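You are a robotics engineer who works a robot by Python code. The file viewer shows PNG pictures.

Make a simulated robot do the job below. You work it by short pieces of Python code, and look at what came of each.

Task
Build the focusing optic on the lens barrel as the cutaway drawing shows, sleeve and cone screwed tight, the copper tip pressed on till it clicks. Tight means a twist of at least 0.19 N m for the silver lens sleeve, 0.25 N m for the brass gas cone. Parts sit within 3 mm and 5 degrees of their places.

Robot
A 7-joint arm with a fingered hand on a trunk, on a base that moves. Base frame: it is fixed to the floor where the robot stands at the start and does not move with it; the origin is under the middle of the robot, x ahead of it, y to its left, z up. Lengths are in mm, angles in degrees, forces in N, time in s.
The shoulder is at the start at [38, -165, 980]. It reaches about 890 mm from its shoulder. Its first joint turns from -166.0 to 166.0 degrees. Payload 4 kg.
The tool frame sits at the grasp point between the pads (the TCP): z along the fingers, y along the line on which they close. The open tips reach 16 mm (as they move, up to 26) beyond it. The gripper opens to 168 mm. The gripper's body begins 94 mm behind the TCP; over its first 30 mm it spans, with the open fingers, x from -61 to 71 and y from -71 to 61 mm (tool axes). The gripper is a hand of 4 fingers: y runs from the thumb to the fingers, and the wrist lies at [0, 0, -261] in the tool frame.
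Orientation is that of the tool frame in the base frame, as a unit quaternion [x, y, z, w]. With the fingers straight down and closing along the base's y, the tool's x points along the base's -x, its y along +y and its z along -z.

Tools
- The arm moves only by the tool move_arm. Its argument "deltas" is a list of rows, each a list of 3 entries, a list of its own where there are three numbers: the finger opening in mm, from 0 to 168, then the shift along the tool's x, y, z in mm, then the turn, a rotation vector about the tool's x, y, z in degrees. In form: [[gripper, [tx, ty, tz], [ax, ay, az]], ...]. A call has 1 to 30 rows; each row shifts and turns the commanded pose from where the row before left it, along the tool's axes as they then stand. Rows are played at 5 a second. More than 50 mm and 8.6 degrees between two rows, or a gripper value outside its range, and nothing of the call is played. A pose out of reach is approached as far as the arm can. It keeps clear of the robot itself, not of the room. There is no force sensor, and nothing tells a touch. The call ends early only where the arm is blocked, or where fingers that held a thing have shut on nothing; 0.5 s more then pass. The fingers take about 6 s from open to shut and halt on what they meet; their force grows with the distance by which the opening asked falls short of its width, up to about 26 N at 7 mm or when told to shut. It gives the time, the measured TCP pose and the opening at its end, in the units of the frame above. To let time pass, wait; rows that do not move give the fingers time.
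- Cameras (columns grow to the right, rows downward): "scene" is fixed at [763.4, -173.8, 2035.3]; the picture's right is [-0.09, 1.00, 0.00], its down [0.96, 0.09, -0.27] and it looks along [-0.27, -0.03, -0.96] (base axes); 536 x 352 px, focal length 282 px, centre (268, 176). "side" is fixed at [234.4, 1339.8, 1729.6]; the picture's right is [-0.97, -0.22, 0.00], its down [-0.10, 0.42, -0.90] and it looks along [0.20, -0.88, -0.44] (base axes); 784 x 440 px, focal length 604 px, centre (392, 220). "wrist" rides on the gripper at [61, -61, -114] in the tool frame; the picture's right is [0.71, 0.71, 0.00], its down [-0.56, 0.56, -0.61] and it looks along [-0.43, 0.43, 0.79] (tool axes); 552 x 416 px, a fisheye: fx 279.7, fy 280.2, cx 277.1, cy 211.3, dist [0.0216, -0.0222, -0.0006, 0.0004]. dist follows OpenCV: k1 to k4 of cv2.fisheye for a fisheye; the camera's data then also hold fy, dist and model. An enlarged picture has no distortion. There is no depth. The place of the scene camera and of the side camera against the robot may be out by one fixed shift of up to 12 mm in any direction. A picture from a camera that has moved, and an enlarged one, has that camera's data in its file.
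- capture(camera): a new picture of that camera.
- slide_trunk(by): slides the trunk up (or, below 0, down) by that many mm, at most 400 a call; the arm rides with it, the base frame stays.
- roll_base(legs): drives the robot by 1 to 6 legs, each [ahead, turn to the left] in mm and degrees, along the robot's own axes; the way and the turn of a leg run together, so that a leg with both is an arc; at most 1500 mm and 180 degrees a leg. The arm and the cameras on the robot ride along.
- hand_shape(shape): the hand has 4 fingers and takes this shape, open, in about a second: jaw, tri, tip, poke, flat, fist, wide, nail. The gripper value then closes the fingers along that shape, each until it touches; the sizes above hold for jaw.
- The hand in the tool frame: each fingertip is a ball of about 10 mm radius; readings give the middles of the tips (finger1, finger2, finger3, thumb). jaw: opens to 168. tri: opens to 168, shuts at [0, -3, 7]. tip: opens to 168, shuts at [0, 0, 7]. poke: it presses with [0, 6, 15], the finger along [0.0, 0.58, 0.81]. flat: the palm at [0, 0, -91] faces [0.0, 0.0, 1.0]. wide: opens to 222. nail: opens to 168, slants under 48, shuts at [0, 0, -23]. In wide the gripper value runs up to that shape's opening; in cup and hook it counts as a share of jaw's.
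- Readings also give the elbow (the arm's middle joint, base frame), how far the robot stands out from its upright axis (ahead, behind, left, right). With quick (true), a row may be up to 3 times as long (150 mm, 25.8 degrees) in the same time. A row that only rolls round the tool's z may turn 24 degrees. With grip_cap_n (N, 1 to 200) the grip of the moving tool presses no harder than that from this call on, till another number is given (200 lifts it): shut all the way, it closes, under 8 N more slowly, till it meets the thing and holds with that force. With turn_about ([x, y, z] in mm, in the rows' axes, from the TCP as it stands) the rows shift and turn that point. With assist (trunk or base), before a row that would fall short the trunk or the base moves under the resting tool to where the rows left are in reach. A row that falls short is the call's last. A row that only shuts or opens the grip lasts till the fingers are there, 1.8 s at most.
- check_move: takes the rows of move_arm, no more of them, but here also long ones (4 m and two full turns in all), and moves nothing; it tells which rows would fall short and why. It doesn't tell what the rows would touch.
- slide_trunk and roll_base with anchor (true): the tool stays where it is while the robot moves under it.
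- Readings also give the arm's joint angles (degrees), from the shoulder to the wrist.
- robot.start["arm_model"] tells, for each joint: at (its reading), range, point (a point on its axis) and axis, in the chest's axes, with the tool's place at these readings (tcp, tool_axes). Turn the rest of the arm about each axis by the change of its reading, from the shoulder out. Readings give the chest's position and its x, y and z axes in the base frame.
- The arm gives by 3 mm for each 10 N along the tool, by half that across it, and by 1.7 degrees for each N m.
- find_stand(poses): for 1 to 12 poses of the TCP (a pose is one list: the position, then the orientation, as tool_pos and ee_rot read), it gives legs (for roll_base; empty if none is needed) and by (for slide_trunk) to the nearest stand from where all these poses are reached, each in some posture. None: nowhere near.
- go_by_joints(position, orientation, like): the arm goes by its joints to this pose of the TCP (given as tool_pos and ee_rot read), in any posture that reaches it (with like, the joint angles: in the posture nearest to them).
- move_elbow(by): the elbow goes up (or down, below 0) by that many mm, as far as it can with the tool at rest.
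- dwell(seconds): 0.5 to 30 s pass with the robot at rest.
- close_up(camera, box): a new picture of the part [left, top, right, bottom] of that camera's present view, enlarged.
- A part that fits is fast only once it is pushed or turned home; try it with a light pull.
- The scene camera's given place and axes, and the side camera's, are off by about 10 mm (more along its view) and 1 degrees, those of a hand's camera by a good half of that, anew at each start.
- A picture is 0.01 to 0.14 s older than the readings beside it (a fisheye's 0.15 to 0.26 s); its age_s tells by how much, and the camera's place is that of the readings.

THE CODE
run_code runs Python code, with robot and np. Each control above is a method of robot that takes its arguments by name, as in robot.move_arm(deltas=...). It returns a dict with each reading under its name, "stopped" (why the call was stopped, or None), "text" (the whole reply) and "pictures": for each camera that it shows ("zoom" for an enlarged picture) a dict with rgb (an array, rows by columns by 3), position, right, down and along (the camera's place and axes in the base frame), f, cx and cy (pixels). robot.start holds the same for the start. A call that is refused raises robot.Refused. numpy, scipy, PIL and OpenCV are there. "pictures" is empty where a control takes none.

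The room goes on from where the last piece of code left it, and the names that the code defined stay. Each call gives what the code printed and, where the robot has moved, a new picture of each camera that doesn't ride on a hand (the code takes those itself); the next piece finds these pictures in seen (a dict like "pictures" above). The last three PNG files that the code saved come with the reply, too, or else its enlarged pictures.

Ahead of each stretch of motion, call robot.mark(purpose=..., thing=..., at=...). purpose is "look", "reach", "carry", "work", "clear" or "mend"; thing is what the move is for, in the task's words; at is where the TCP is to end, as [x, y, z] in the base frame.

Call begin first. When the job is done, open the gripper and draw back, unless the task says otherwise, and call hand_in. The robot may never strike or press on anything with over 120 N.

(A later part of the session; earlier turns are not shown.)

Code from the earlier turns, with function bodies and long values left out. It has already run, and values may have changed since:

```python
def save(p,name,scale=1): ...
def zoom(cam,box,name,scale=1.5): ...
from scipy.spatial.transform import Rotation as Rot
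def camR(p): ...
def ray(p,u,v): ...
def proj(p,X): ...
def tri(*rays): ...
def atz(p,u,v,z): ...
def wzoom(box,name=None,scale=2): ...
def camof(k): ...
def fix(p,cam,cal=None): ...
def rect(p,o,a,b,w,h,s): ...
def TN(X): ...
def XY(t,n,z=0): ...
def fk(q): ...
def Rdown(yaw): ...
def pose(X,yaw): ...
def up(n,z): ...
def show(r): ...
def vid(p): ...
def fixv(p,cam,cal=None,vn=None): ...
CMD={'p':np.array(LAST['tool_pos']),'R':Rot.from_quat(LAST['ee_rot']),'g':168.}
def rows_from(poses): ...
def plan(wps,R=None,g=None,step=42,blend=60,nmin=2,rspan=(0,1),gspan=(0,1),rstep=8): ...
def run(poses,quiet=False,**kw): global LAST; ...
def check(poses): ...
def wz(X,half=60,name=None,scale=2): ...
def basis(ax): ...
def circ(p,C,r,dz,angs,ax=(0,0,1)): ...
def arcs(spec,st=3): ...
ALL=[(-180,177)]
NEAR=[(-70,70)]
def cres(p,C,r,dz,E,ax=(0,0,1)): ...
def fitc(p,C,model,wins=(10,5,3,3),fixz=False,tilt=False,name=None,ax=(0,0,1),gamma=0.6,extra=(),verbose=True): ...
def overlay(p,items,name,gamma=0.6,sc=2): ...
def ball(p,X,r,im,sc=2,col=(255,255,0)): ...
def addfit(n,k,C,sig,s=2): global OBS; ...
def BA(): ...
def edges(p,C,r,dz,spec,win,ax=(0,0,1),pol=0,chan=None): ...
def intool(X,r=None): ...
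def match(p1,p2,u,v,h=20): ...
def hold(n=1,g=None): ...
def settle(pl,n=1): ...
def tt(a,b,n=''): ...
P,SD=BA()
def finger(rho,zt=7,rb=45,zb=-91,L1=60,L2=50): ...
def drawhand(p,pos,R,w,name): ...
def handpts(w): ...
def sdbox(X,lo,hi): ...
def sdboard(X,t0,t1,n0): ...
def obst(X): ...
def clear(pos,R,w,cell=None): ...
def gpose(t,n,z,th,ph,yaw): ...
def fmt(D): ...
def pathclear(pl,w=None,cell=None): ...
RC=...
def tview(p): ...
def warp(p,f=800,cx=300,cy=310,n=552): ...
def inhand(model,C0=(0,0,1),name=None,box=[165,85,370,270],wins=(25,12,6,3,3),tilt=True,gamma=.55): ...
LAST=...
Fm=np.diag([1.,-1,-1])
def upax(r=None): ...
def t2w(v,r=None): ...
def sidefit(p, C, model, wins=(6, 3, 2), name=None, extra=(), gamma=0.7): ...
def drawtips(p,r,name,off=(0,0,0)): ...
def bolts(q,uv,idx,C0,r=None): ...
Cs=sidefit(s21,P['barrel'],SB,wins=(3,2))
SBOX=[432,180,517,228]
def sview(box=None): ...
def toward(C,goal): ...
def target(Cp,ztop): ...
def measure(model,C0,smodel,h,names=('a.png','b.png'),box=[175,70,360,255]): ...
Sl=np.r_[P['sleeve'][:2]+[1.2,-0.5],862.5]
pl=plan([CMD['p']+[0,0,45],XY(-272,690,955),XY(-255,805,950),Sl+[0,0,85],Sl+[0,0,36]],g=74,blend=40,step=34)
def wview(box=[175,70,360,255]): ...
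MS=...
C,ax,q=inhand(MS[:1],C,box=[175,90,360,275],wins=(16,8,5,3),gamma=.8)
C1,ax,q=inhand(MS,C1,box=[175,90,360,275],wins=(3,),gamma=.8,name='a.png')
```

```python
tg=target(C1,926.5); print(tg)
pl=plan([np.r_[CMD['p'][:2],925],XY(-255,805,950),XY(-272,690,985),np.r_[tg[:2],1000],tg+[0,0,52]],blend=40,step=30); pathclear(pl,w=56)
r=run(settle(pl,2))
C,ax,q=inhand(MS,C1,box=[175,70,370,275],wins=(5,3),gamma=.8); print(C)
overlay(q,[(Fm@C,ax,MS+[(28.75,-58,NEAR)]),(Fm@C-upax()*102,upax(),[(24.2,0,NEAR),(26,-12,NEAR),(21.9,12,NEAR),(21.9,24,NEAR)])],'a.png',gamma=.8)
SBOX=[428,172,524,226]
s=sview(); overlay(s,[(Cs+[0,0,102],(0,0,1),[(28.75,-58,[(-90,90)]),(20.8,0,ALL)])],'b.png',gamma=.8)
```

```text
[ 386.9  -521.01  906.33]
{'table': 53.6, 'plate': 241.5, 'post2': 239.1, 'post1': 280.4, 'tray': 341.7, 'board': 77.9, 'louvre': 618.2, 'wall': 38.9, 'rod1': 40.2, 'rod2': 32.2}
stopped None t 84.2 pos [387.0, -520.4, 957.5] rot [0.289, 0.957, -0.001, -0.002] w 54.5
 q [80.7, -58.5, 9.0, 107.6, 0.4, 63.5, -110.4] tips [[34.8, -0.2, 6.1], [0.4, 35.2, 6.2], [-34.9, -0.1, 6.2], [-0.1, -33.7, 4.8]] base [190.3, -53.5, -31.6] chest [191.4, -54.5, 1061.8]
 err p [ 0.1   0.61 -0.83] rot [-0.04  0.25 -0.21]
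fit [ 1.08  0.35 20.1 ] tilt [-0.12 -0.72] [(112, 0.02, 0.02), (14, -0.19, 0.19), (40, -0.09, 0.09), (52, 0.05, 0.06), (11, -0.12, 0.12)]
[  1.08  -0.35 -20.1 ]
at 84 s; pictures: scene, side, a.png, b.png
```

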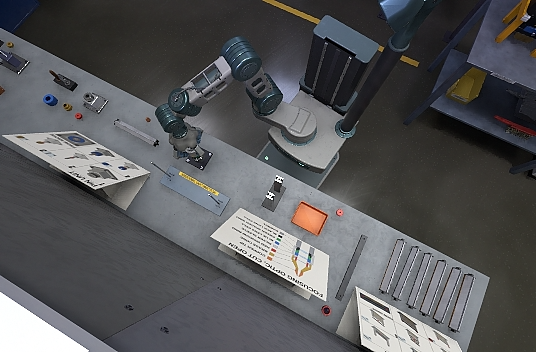

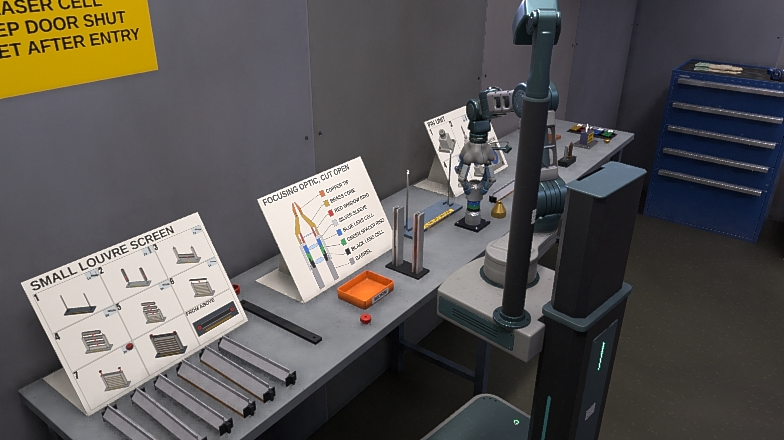

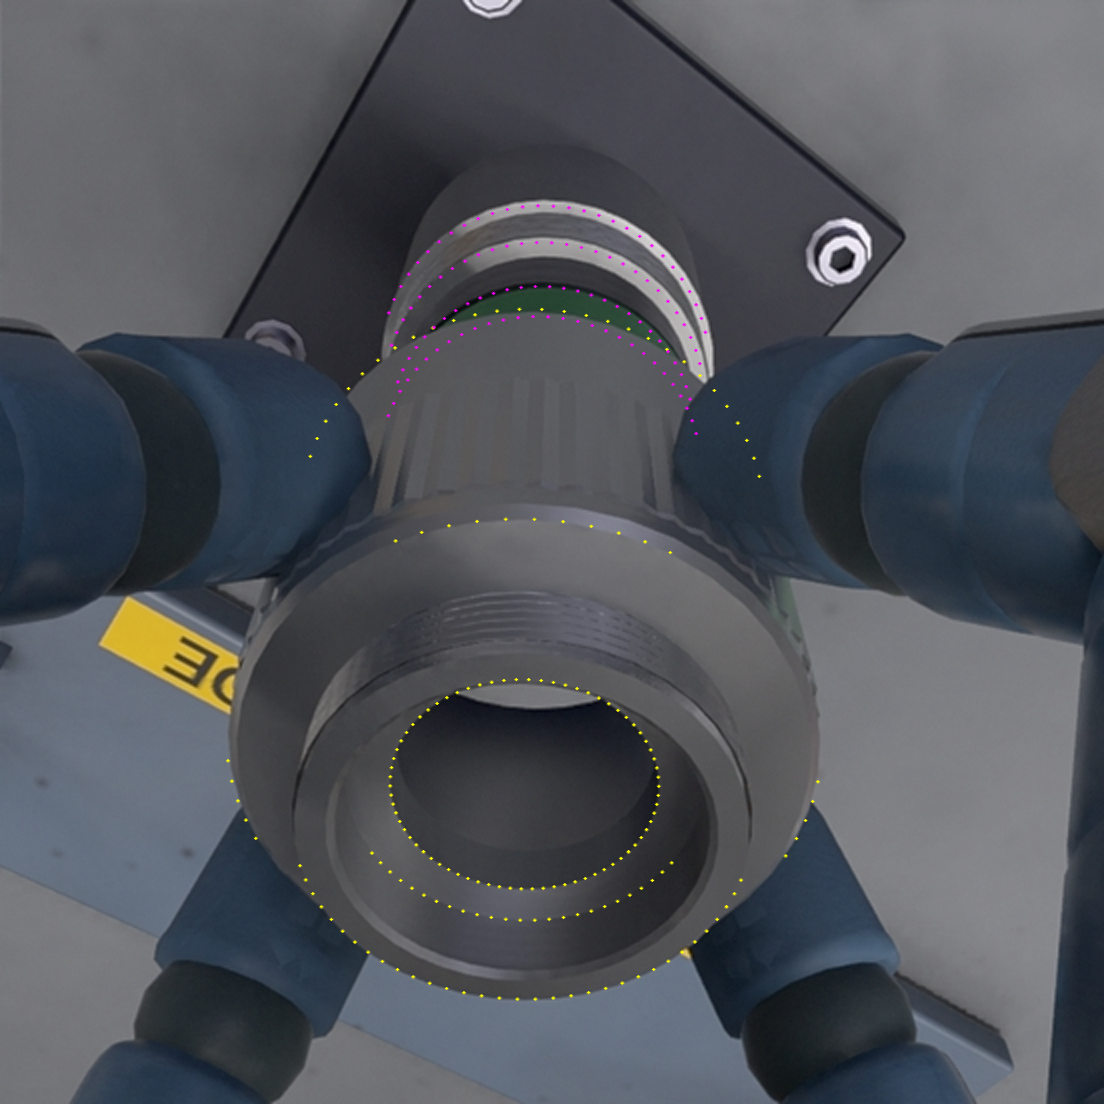

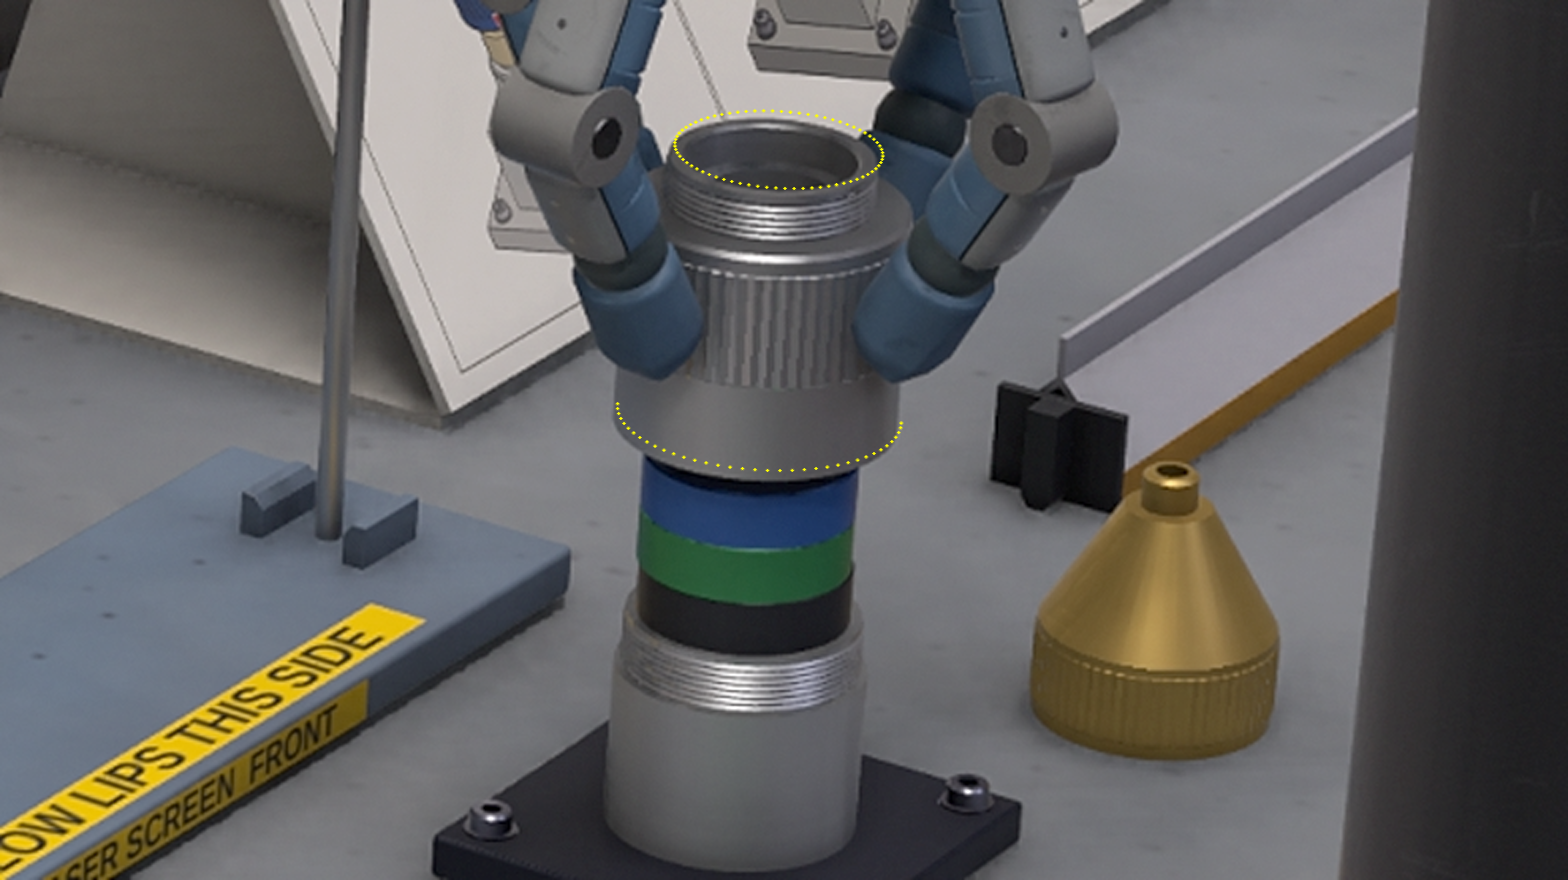

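```python
SSB=[(28.6,-58,[(-42,42)],-1),(28.6,-58,[(-88,-55),(55,88)],0)]+[(28.6,-z,[(-90,-90),(90,90)],0) for z in np.arange(52,58,.5)]
SST=[(20.8,-0.3,[(125,262)],1)]
MBAR2=[(24.2,0,[(-50,50)],-1),(26,-12,[(-55,55)],-1)]
def msleeve(h,C0,mb=MBAR2):
    C,ax,q=inhand(MS,C0,box=[175,70,370,275],wins=(8,5,3),gamma=.8)
    s=sview()
    Cp=sidefit(s,Cs+[0.5,0,h],SSB,wins=(6,3,2)); Ct=sidefit(s,Cp+[0.5,0,0],SST,wins=(3,2),name='b.png',extra=[(Cp,(0,0,1),SSB)])
    Cbot,_=fitc(q,Fm@C-ax/np.linalg.norm(ax)*58,[(28.55,0,[(-35,35)],0)],wins=(5,3,2),fixz=True,ax=ax)
    Cb3,_=fitc(q,Cbot-upax()*(Cp[2]-58-Cs[2]-0.5),mb,ax=upax(),wins=(7,4,3,2),fixz=True,name='a.png',gamma=.7,extra=[(Cbot,ax,[(28.55,0,[(-35,35)],0)])])
    print('part',C,'tilt',np.degrees(t2w(ax/np.linalg.norm(ax))[:2]),'tilt2',np.degrees(t2w(Fm@C-Cbot)[:2]/58),'side tilt x',np.degrees((Ct[0]-Cp[0])/58).round(2))
    print('bottom: side',Cs-Cp+[0,0,58],'wrist',t2w(Cb3-Cbot)-[-0.36,0.24,0])
    return C,ax,q
C,ax,q=msleeve(100,C)
```

```text
fit [ 1.09  0.36 20.09] tilt [-0.04 -0.67] [(114, 0.01, 0.02), (14, -0.19, 0.2), (39, -0.08, 0.08), (51, 0.05, 0.06), (12, -0.14, 0.15)]
side fit [ 386.15 -519.46  975.18] 0.16
side fit [ 386.17 -519.5   976.15] 0.09
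fit [  1.13   0.88 -37.91] tilt [-0.04 -0.67] [(23, 0.0, 0.03)]
fit [  2.1    0.73 -78.97] tilt [0.19 0.18] [(29, -0.01, 0.02), (37, 0.01, 0.04)]
part [  1.09  -0.36 -20.09] tilt [0.66 0.57] tilt2 [0.57 0.45] side tilt x 0.02
bottom: side [ -0.86  -0.03 -41.56] wrist [ -0.54   0.4  -41.06]
at 84 s; pictures: b.png, a.png
```

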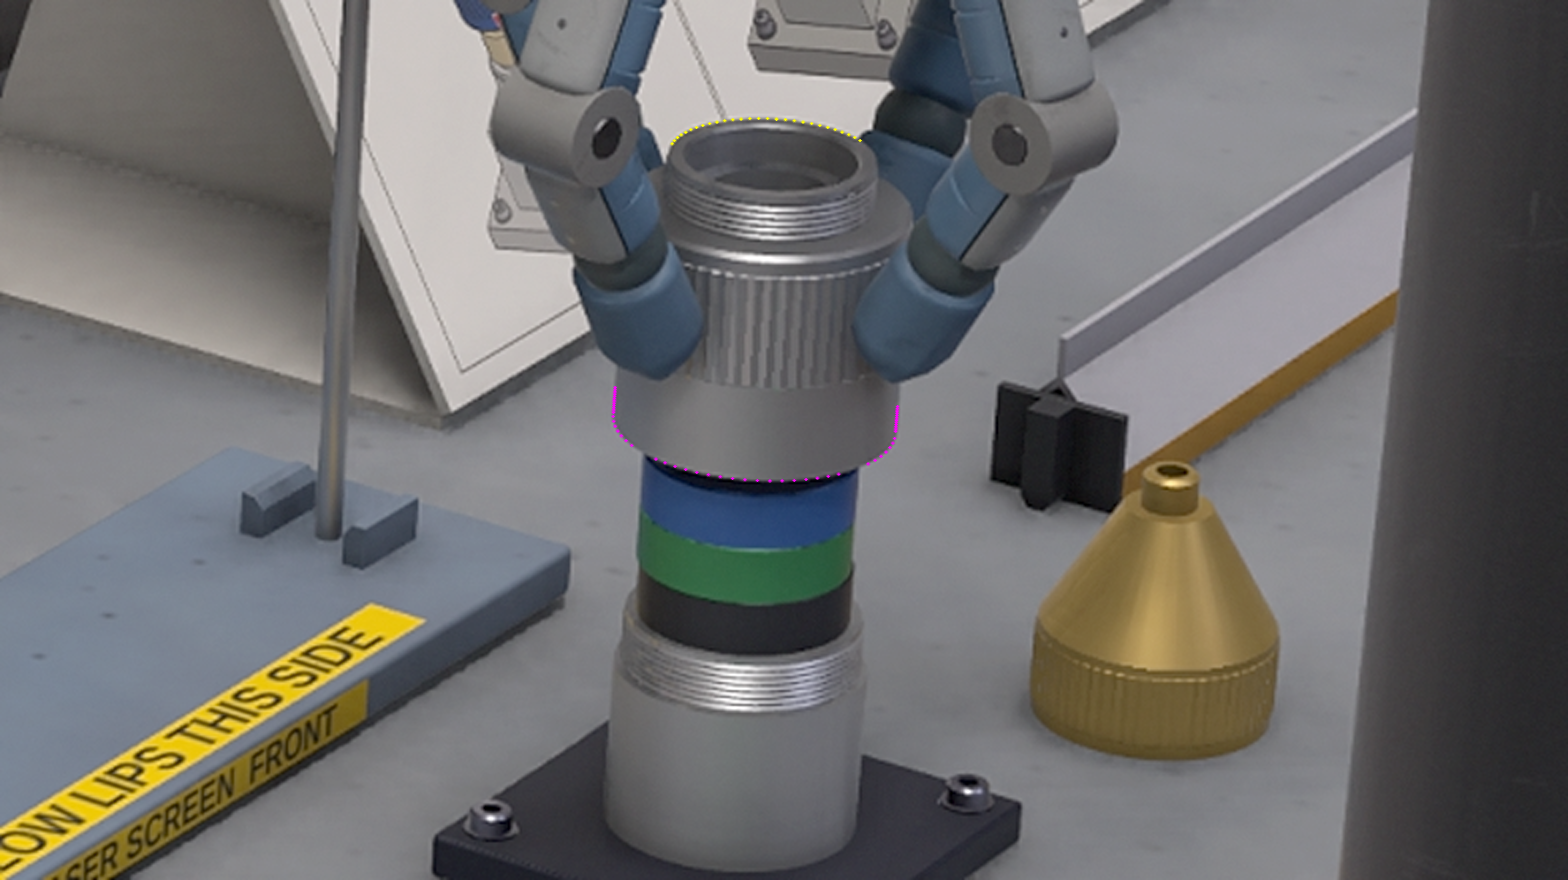

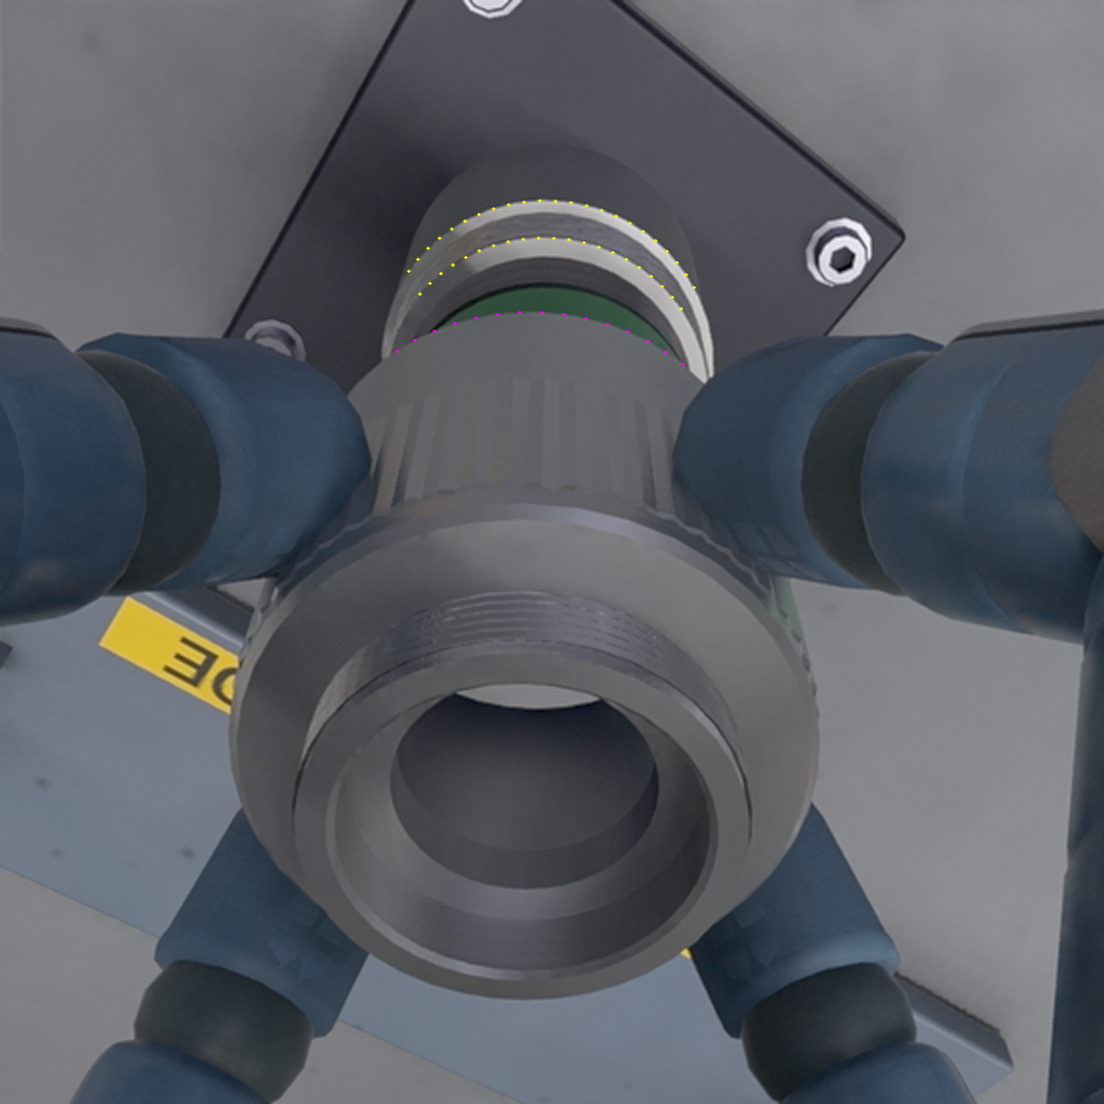

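```python
r=run(settle(plan([CMD['p']+[-0.7,0.4,-5],CMD['p']+[-0.7,0.4,-39.5]],step=9,blend=3)))
C,ax,q=msleeve(60,C,mb=[(26,-47.5,[(-60,60)],-1)])
```

```text
stopped None t 86.3 pos [384.9, -519.0, 919.2] rot [0.29, 0.957, -0.001, -0.001] w 54.5
 q [81.1, -58.9, 12.3, 111.6, 0.3, 56.2, -110.3] tips [[34.8, -0.2, 6.1], [0.4, 35.2, 6.2], [-34.9, -0.1, 6.2], [-0.1, -33.7, 4.8]] base [190.3, -53.5, -31.6] chest [191.5, -54.5, 1061.8]
 err p [-1.3   1.61  0.37] rot [-0.08  0.14 -0.32]
fit [ 1.02  0.34 20.1 ] tilt [-0.31 -0.86] [(119, -0.0, 0.03), (14, -0.15, 0.18), (38, -0.04, 0.05), (49, 0.07, 0.08), (10, -0.03, 0.04)]
side fit [ 384.85 -519.57  936.56] 0.16
side fit [ 384.9  -519.6   937.53] 0.12
fit [  1.37   0.82 -37.89] tilt [-0.31 -0.86] [(22, 0.01, 0.06)]
fit [  0.61   0.13 -40.33] tilt [0.08 0.14] [(20, -0.02, 0.03)]
part [  1.02  -0.34 -20.1 ] tilt [0.88 0.62] tilt2 [0.69 0.28] side tilt x 0.04
bottom: side [ 0.44  0.08 -2.94] wrist [ 1.37 -0.1  -2.44]
at 86 s; pictures: scene, side, b.png, a.png
```

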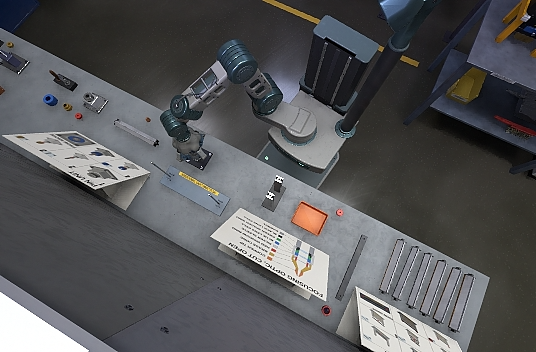

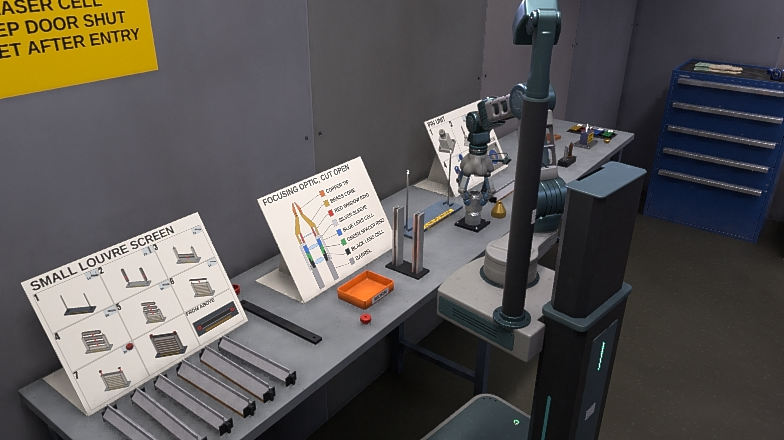

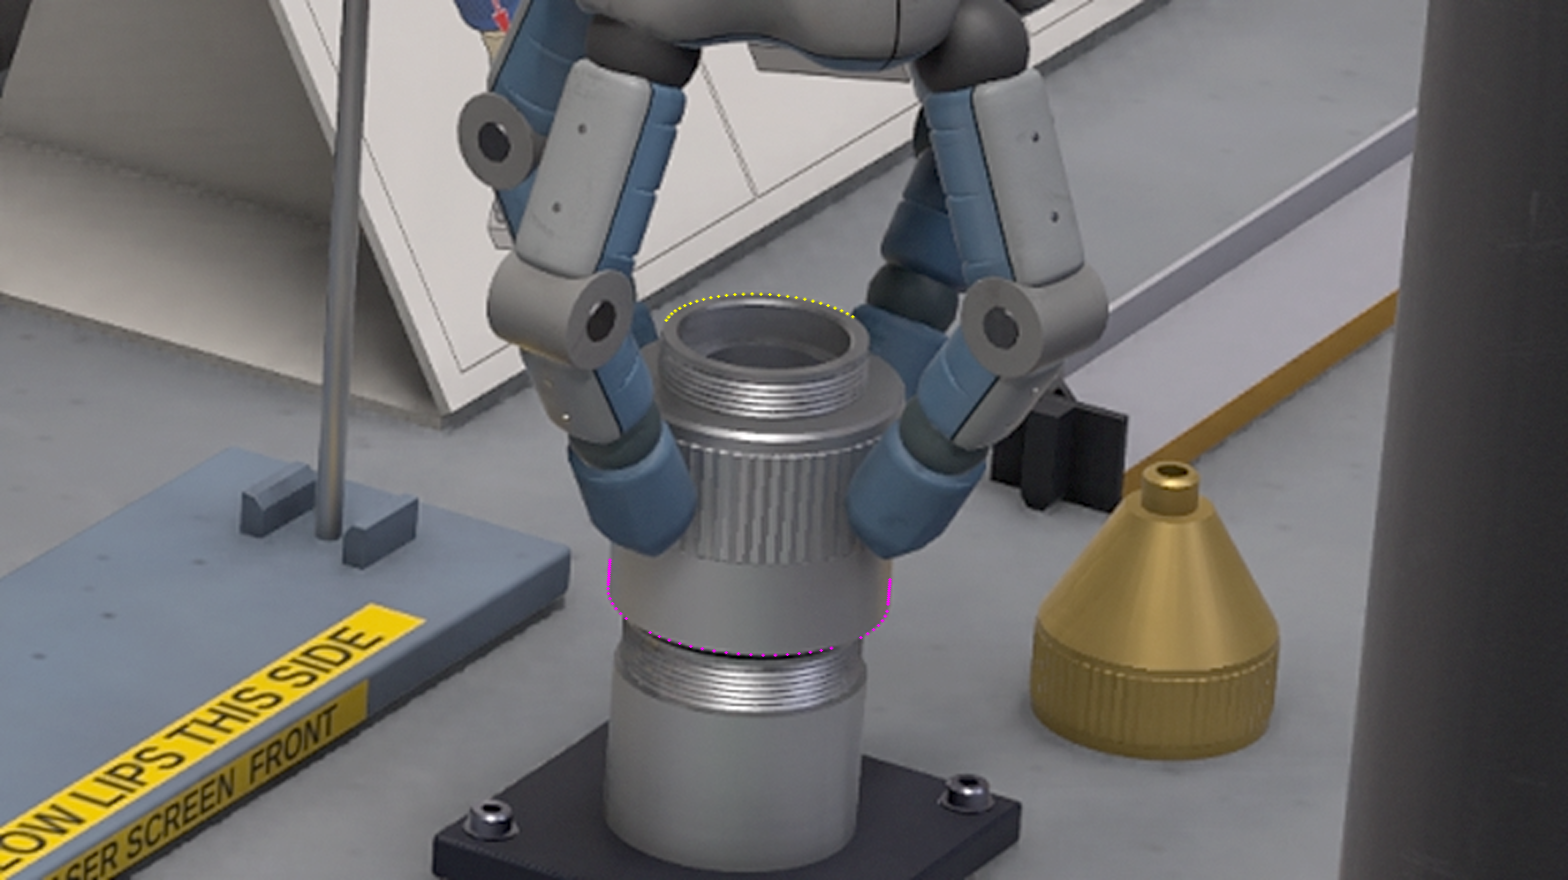

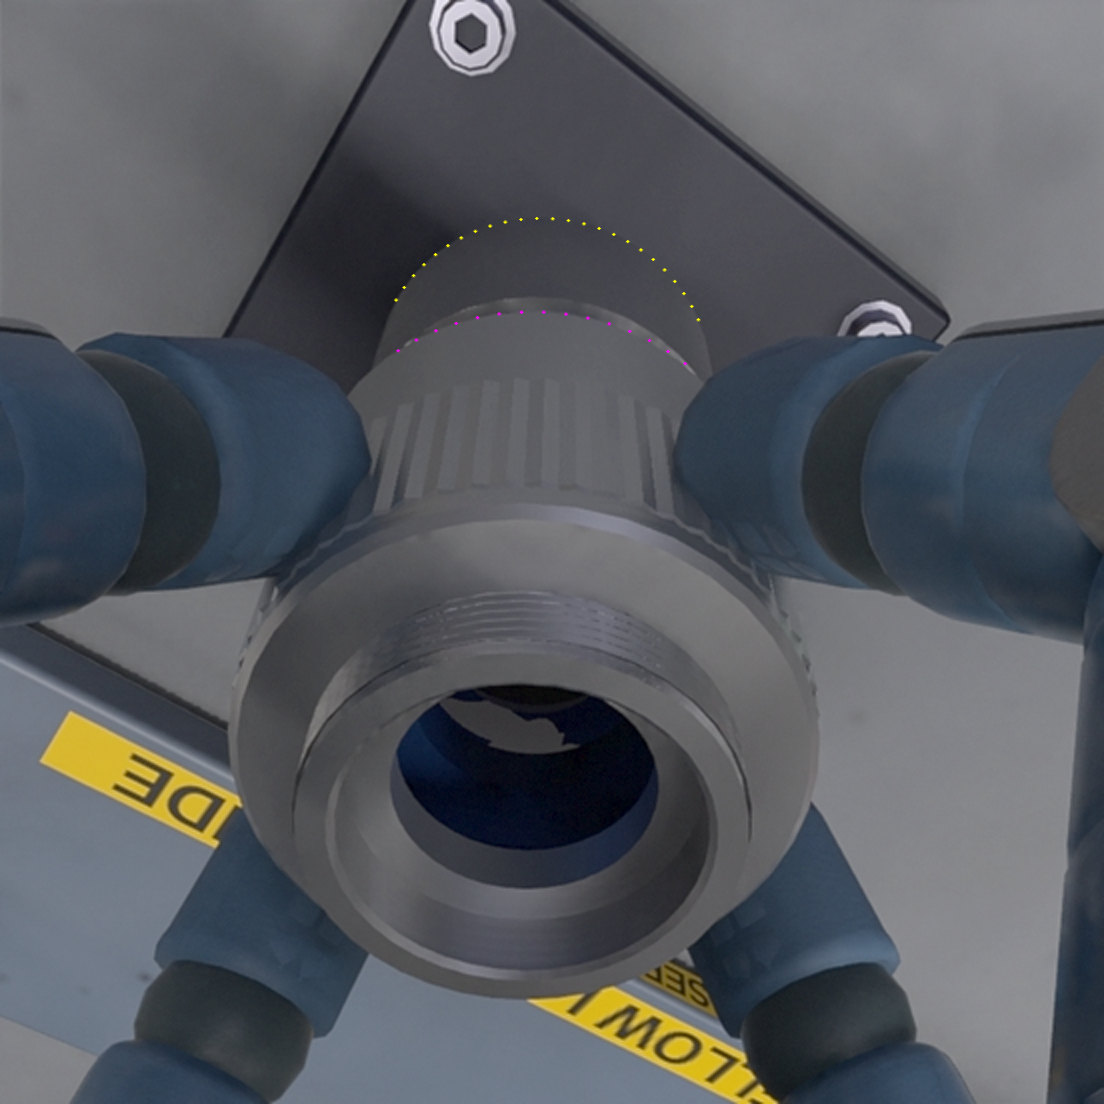

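```python
r=run(settle(plan([CMD['p']+[0.5,0,-1],CMD['p']+[0.5,0,-7.5]],step=2.6,blend=1)))
C,ax,q=msleeve(55,C,mb=[(26,-47.5,[(-60,60)],-1)]); print(CMD['p'])
```

```text
stopped None t 88.1 pos [385.4, -519.1, 912.2] rot [0.288, 0.958, 0.0, -0.001] w 54.7
 q [81.1, -58.9, 13.0, 112.2, 0.2, 54.9, -110.2] tips [[34.8, -0.2, 6.1], [0.4, 35.2, 6.2], [-34.9, -0.1, 6.2], [-0.2, -33.5, 6.8]] base [190.3, -53.5, -31.6] chest [191.5, -54.4, 1061.8]
 err p [-1.3   1.51  0.87] rot [ 0.03  0.11 -0.06]
fit [ 0.97  0.58 20.12] tilt [-0.25 -0.47] [(118, 0.01, 0.02), (13, -0.15, 0.16), (35, -0.05, 0.05), (46, 0.07, 0.08), (12, -0.02, 0.03)]
side fit [ 385.38 -519.52  929.49] 0.23
side fit [ 385.39 -519.56  930.39] 0.08
fit [  1.11   0.81 -37.87] tilt [-0.25 -0.47] [(24, -0.0, 0.03)]
fit [  0.88   0.57 -33.25] tilt [0.11 0.03] [(21, -0.0, 0.04)]
part [  0.97  -0.58 -20.12] tilt [0.58 0.22] tilt2 [0.35 0.08] side tilt x 0.01
bottom: side [-0.09  0.03  4.12] wrist [ 0.7  -0.17  4.62]
[ 386.7  -520.61  911.33]
at 88 s; pictures: scene, side, b.png, a.png
```

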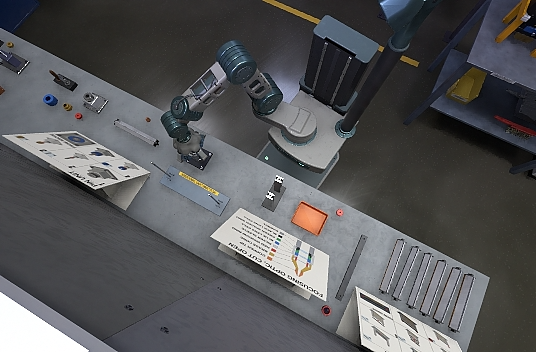

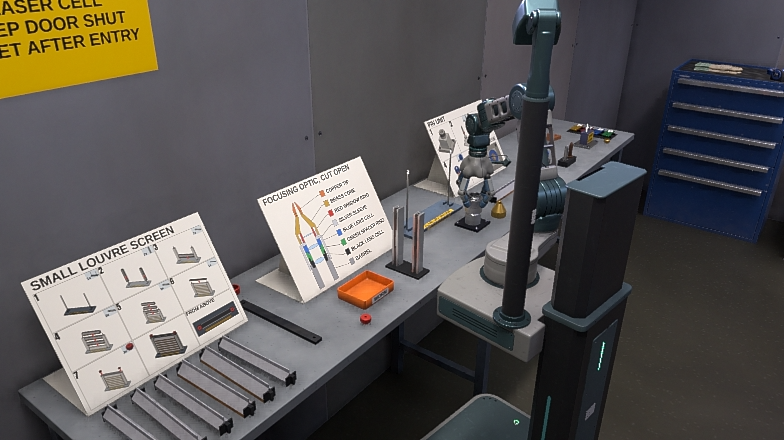

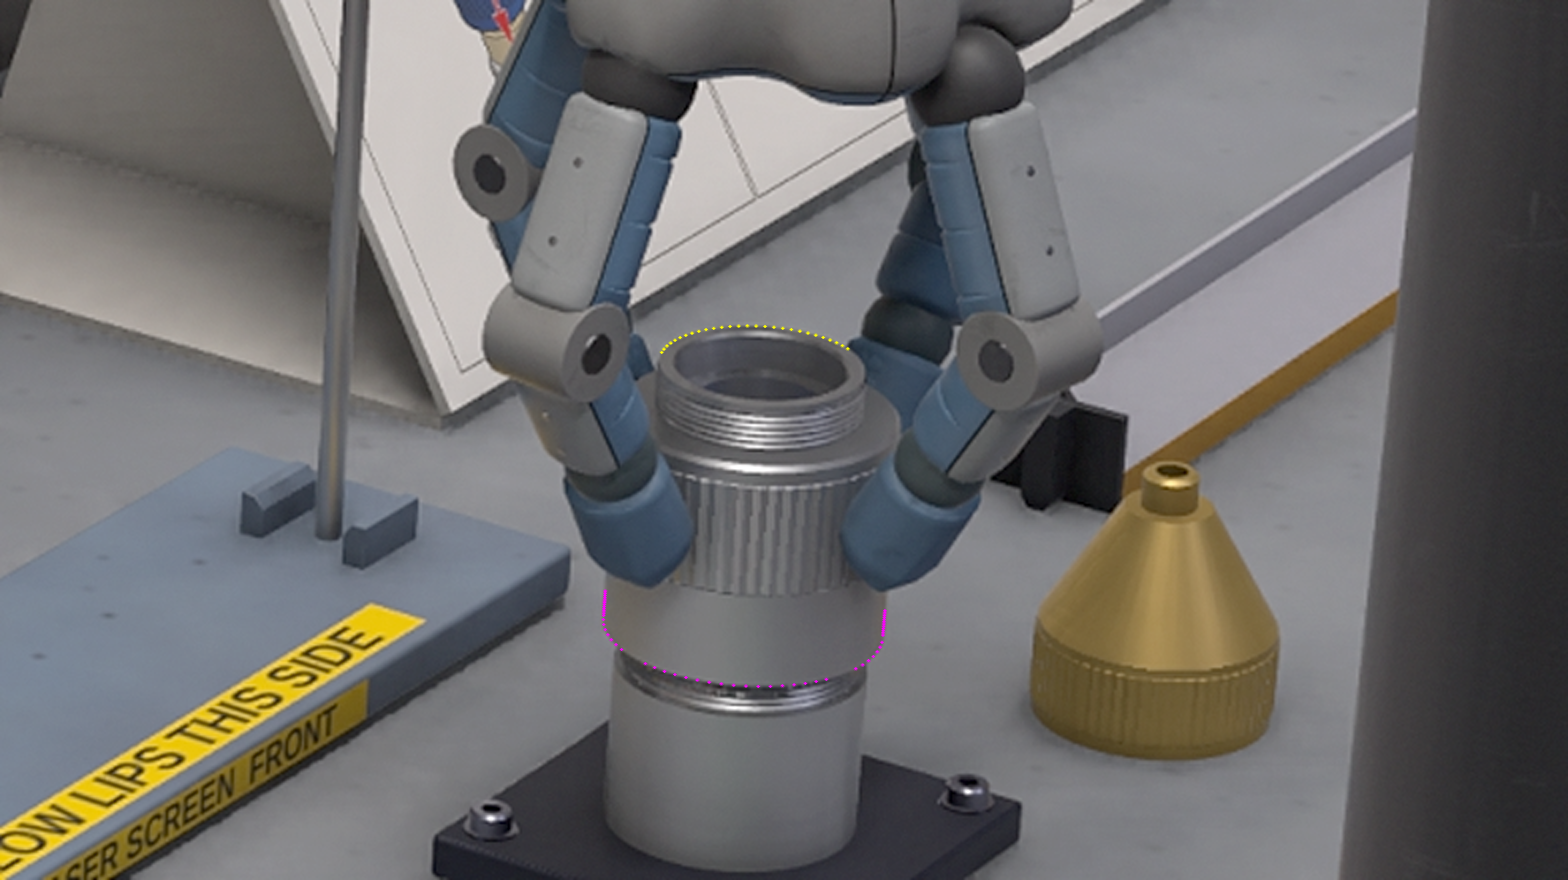

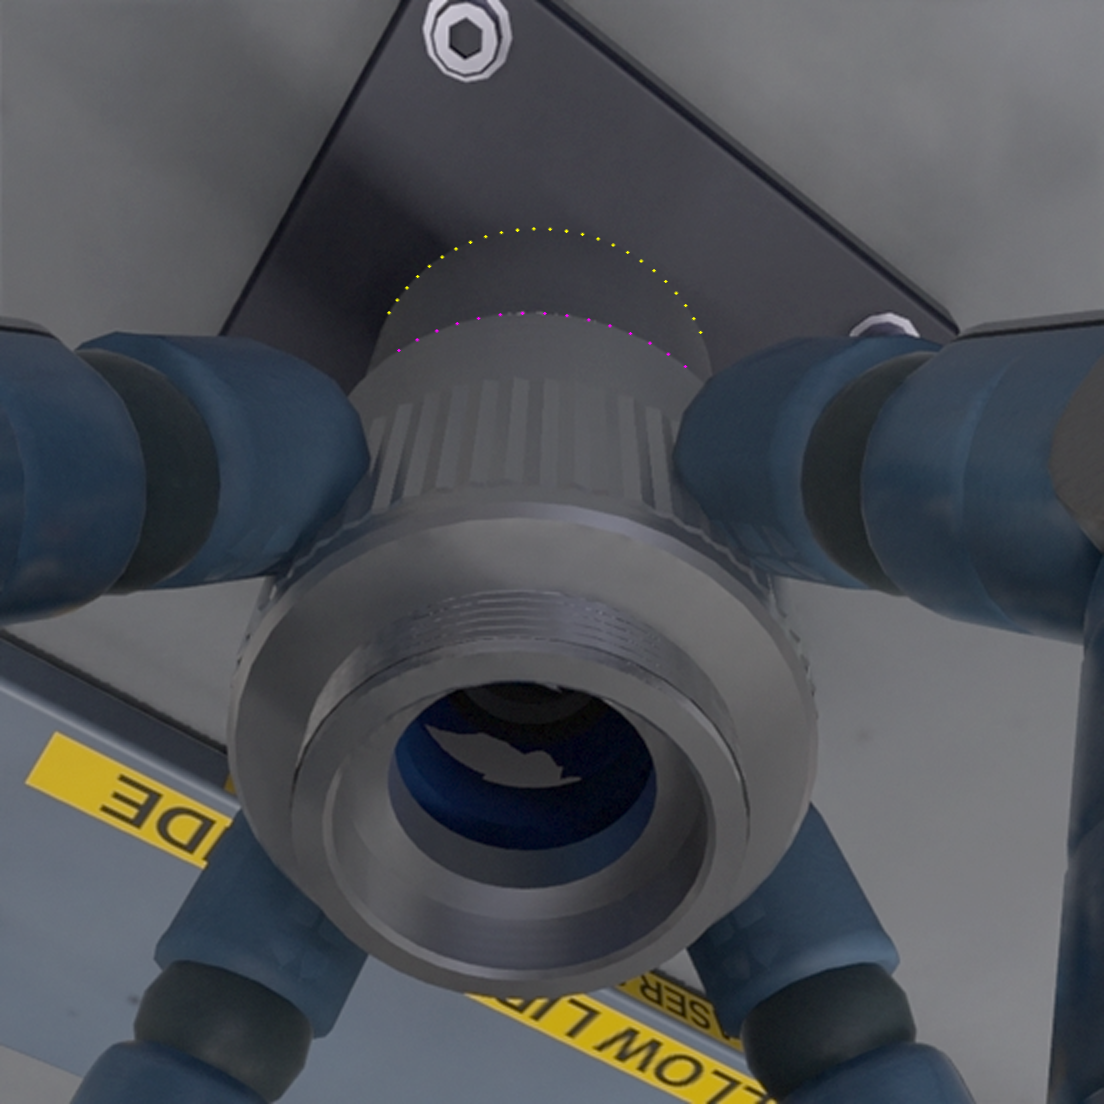

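```python
def twist(deg,dz=0,rate=15,g=None):
    n=1
    while True:
        w=np.minimum(1,np.minimum(np.arange(1,n+1)/1.7,np.arange(n,0,-1)/1.7)); w/=w.sum()
        if w.max()*abs(deg)<=rate: break
        n+=1
    return [(CMD['p']+[0,0,-dz*u],CMD['R']*Rot.from_rotvec([0,0,np.radians(deg*u)]),CMD['g'] if g is None else g) for u in np.cumsum(w)]
def sleeve_h(h,name=None):
    s=sview(); Cp=sidefit(s,Cs+[0,0,h-0.9],SSB,wins=(6,3,2)); Ct=sidefit(s,Cp+[0,0,0.9],SST,wins=(3,2),name=name,extra=[(Cp,(0,0,1),SSB)]); return Ct[2]-Cs[2]
def yawerr():
    w=robot.capture(camera='wrist')['pictures']['wrist']
    a=np.degrees((Rot.from_matrix(camR(w)@RC.T)*CMD['R'].inv()).as_rotvec()); b=np.degrees((Rot.from_quat(LAST['ee_rot'])*CMD['R'].inv()).as_rotvec())
    q_=LAST['joint angles']; yaw=(CMD['R']*Rot.from_quat([0,1,0,0]).inv()).as_euler('zyx',degrees=True)[0]
    c=((-31.41-(q_[0]+q_[1])-q_[6]-90-yaw)+180)%360-180
    print('yaw lag: cam',a[2].round(2),'quat',b[2].round(2),'joints',round(c,2)); return a[2]
yawerr()
robot.mark(purpose='work',thing='silver sleeve',at=[386,-520,907])
r=run([(CMD['p']+[0,0,-2],CMD['R'],CMD['g'])],quiet=True); h=sleeve_h(54); print(h)
try: r=run(twist(90,0.5))
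except robot.Refused as e:
    print(e); r=run(twist(90,0))
h=sleeve_h(h-0.5,'b.png'); print(h); yawerr()
C,ax,q=inhand(MS,C,box=[175,70,370,275],wins=(8,5,3),gamma=.8,name='a.png')
```

```text
yaw lag: cam -0.2 quat -0.06 joints -0.01
 err p [-1.2   1.51  2.67] rot [ 0.03  0.11 -0.06]
side fit [ 385.4  -519.48  929.51] 0.23
side fit [ 385.39 -519.48  930.41] 0.08
54.79702579753052
stopped None t 90.8 pos [386.0, -519.1, 911.4] rot [0.881, 0.473, 0.001, 0.001] w 54.7
 q [73.9, -49.5, 9.6, 116.8, -0.2, 53.5, -22.2] tips [[34.8, -0.2, 6.1], [0.4, 35.2, 6.2], [-34.9, -0.1, 6.2], [-0.2, -33.5, 6.8]] base [190.3, -53.5, -31.6] chest [192.0, -54.3, 1061.2]
 err p [-0.7   1.51  2.57] rot [-0.05 -0.16 -0.14]
side fit [ 385.39 -519.48  929.16] 0.28
side fit [ 385.37 -519.48  930.  ] 0.07
54.386863652266356
yaw lag: cam -0.11 quat -0.14 joints -0.21
fit [ 1.02  0.64 20.31] tilt [-0.37 -0.35] [(120, 0.0, 0.02), (12, -0.2, 0.2), (38, -0.12, 0.13), (50, 0.05, 0.05)]
at 91 s; pictures: scene, side, b.png, a.png
```

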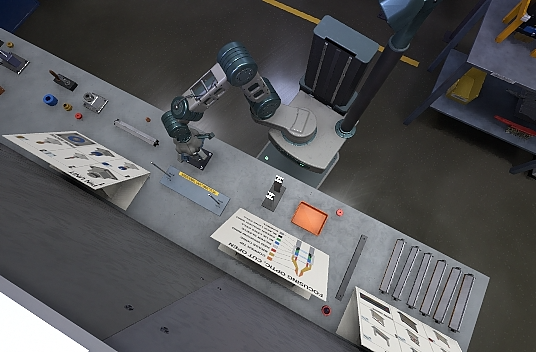

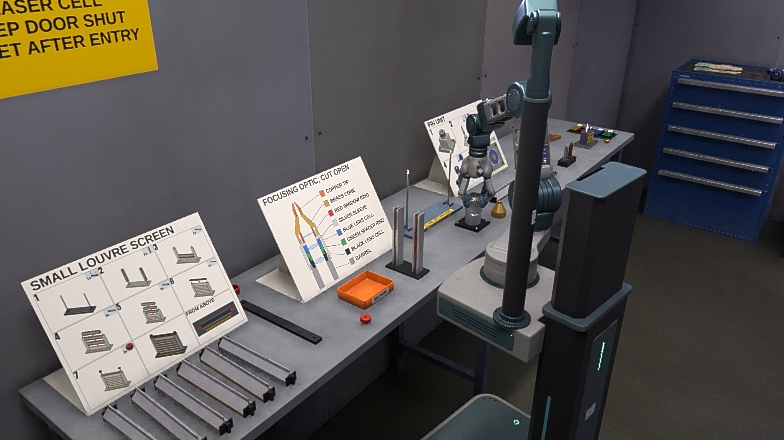

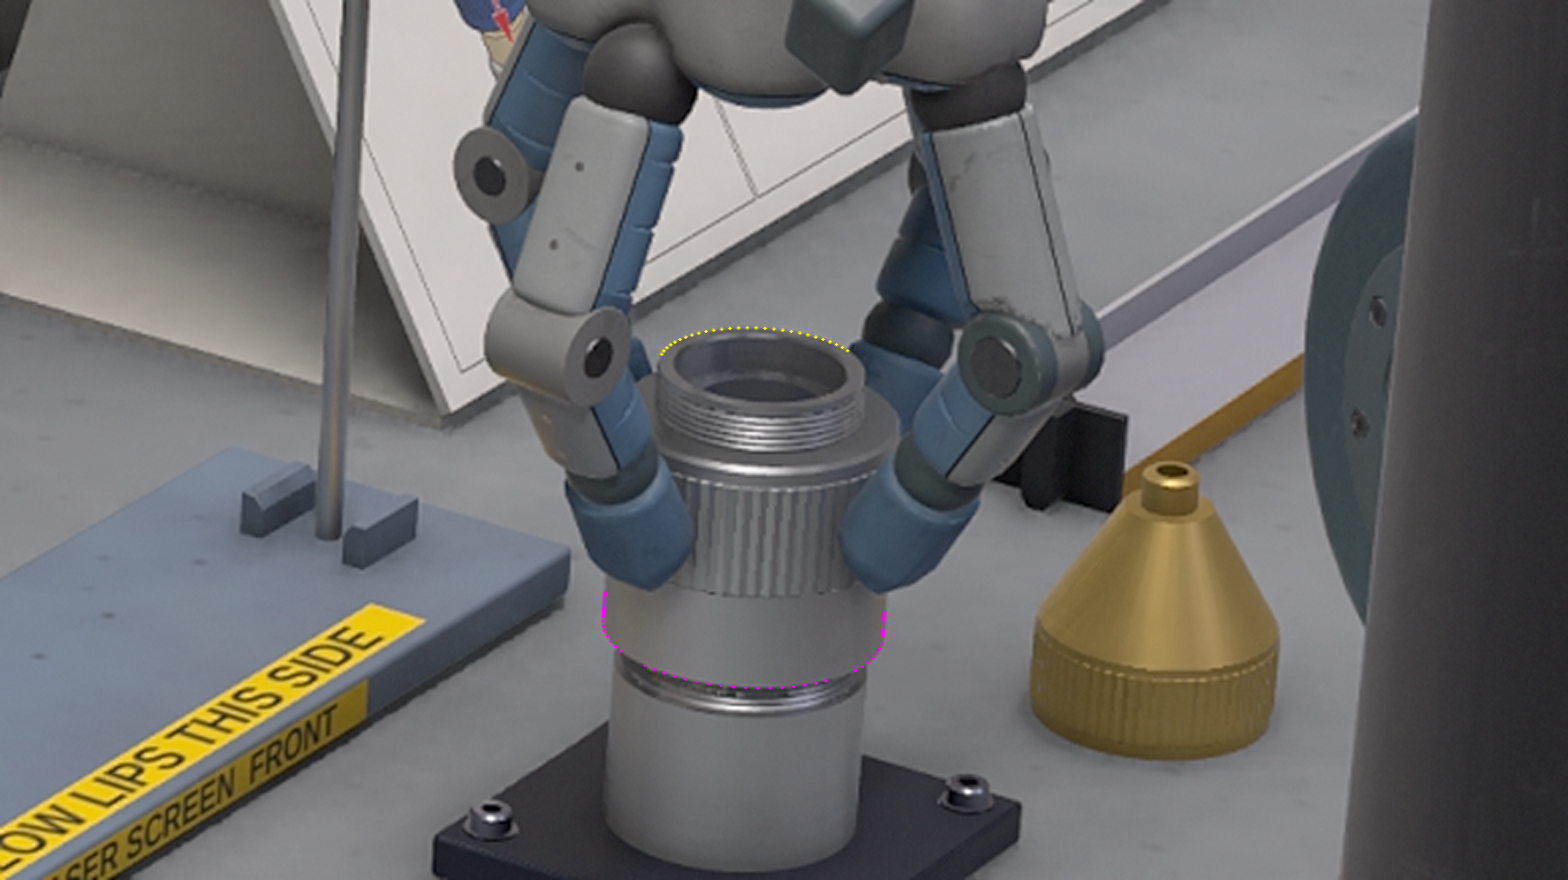

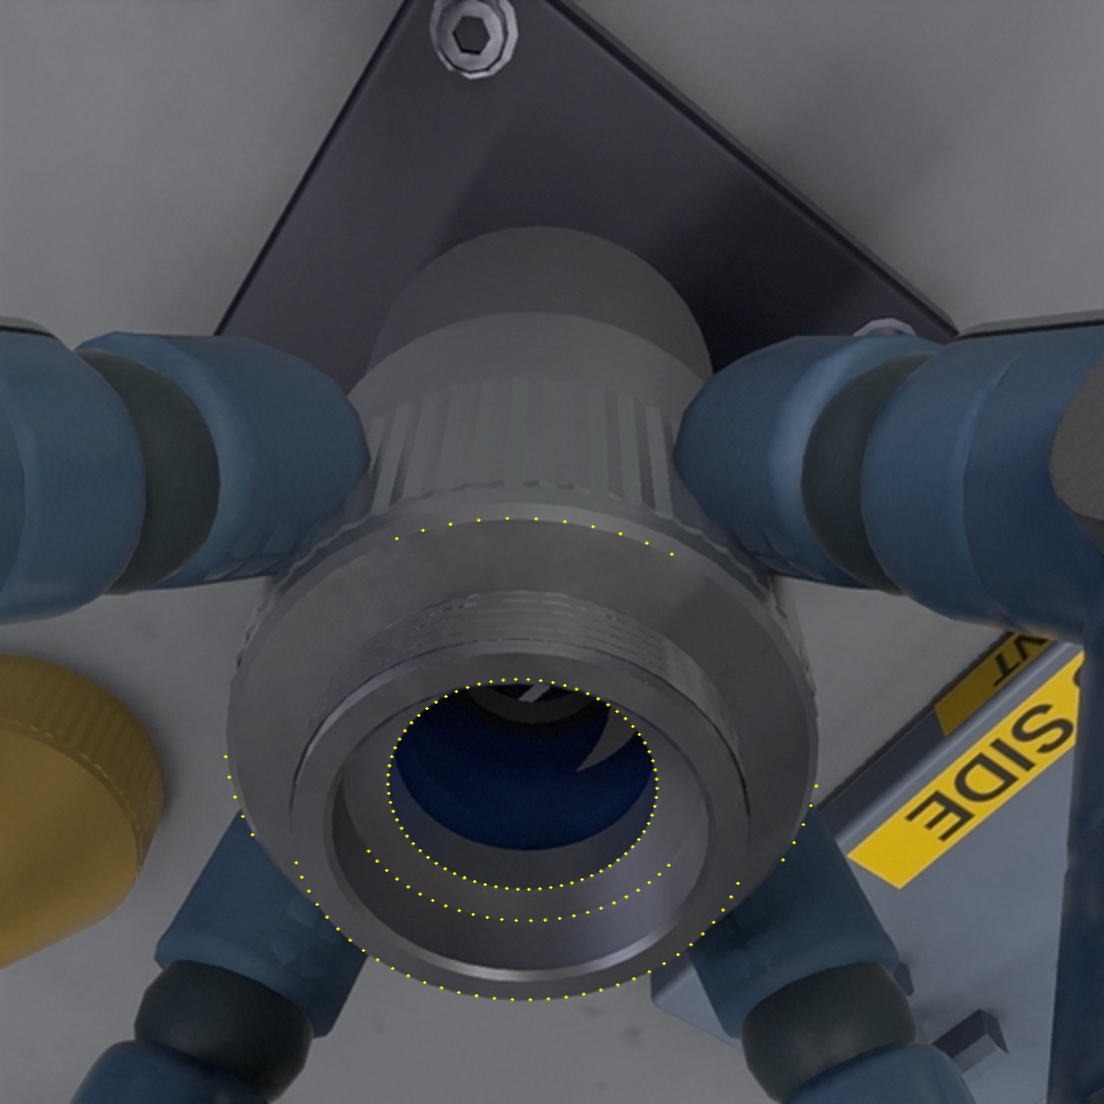

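```python
r=run(twist(180,0.75-1.5,rate=20))
h=sleeve_h(h-0.75); print(h); yawerr()
r=run(hold(1,g=70),quiet=True)
h=sleeve_h(h,'b.png'); print('released',h,LAST['gripper_width'],LAST['fingertips'])
C,ax,q=inhand(MS,C,box=[175,70,370,275],wins=(8,5,3),gamma=.8,name='a.png')
check(twist(-318,0,rate=23.9))
```

```text
stopped None t 93.3 pos [386.6, -519.7, 910.8] rot [-0.473, 0.881, -0.001, 0.001] w 54.9
 q [54.3, -21.7, 3.3, 124.8, -0.1, 51.8, 149.6] tips [[34.8, -0.2, 6.1], [0.4, 35.2, 6.2], [-34.9, -0.1, 6.2], [-0.2, -33.5, 6.8]] base [190.3, -53.5, -31.6] chest [192.3, -54.8, 1060.9]
 err p [-0.1   0.91  1.22] rot [-0.05 -0.16 -0.14]
side fit [ 385.36 -519.48  928.34] 0.21
side fit [ 385.31 -519.49  929.26] 0.07
53.64146435460134
yaw lag: cam -0.21 quat -0.14 joints -0.21
 err p [-2.1   0.91 -0.38] rot [-0.1  -0.05 -0.04]
side fit [ 385.27 -519.49  928.34] 0.21
side fit [ 385.31 -519.49  929.26] 0.06
released 53.64340248741803 71.0 [[44.2, 0.1, 6.1], [-0.1, 43.3, 6.3], [-45.8, 0.1, 6.7], [0.0, -45.2, 6.9]]
fit [ 0.09  1.66 21.23] tilt [-0.51 -0.13] [(120, -0.03, 0.03), (9, -0.17, 0.17), (38, -0.06, 0.08), (50, 0.11, 0.11), (10, -0.05, 0.1)]
15 every row is in reach
fingertips at the last pose, as now bent (base frame): [[343.0, -530.0, 904.0], [375.0, -477.0, 904.0], [429.0, -508.0, 904.0], [397.0, -563.0, 903.0]]
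at 95 s; pictures: scene, side, b.png, a.png
```

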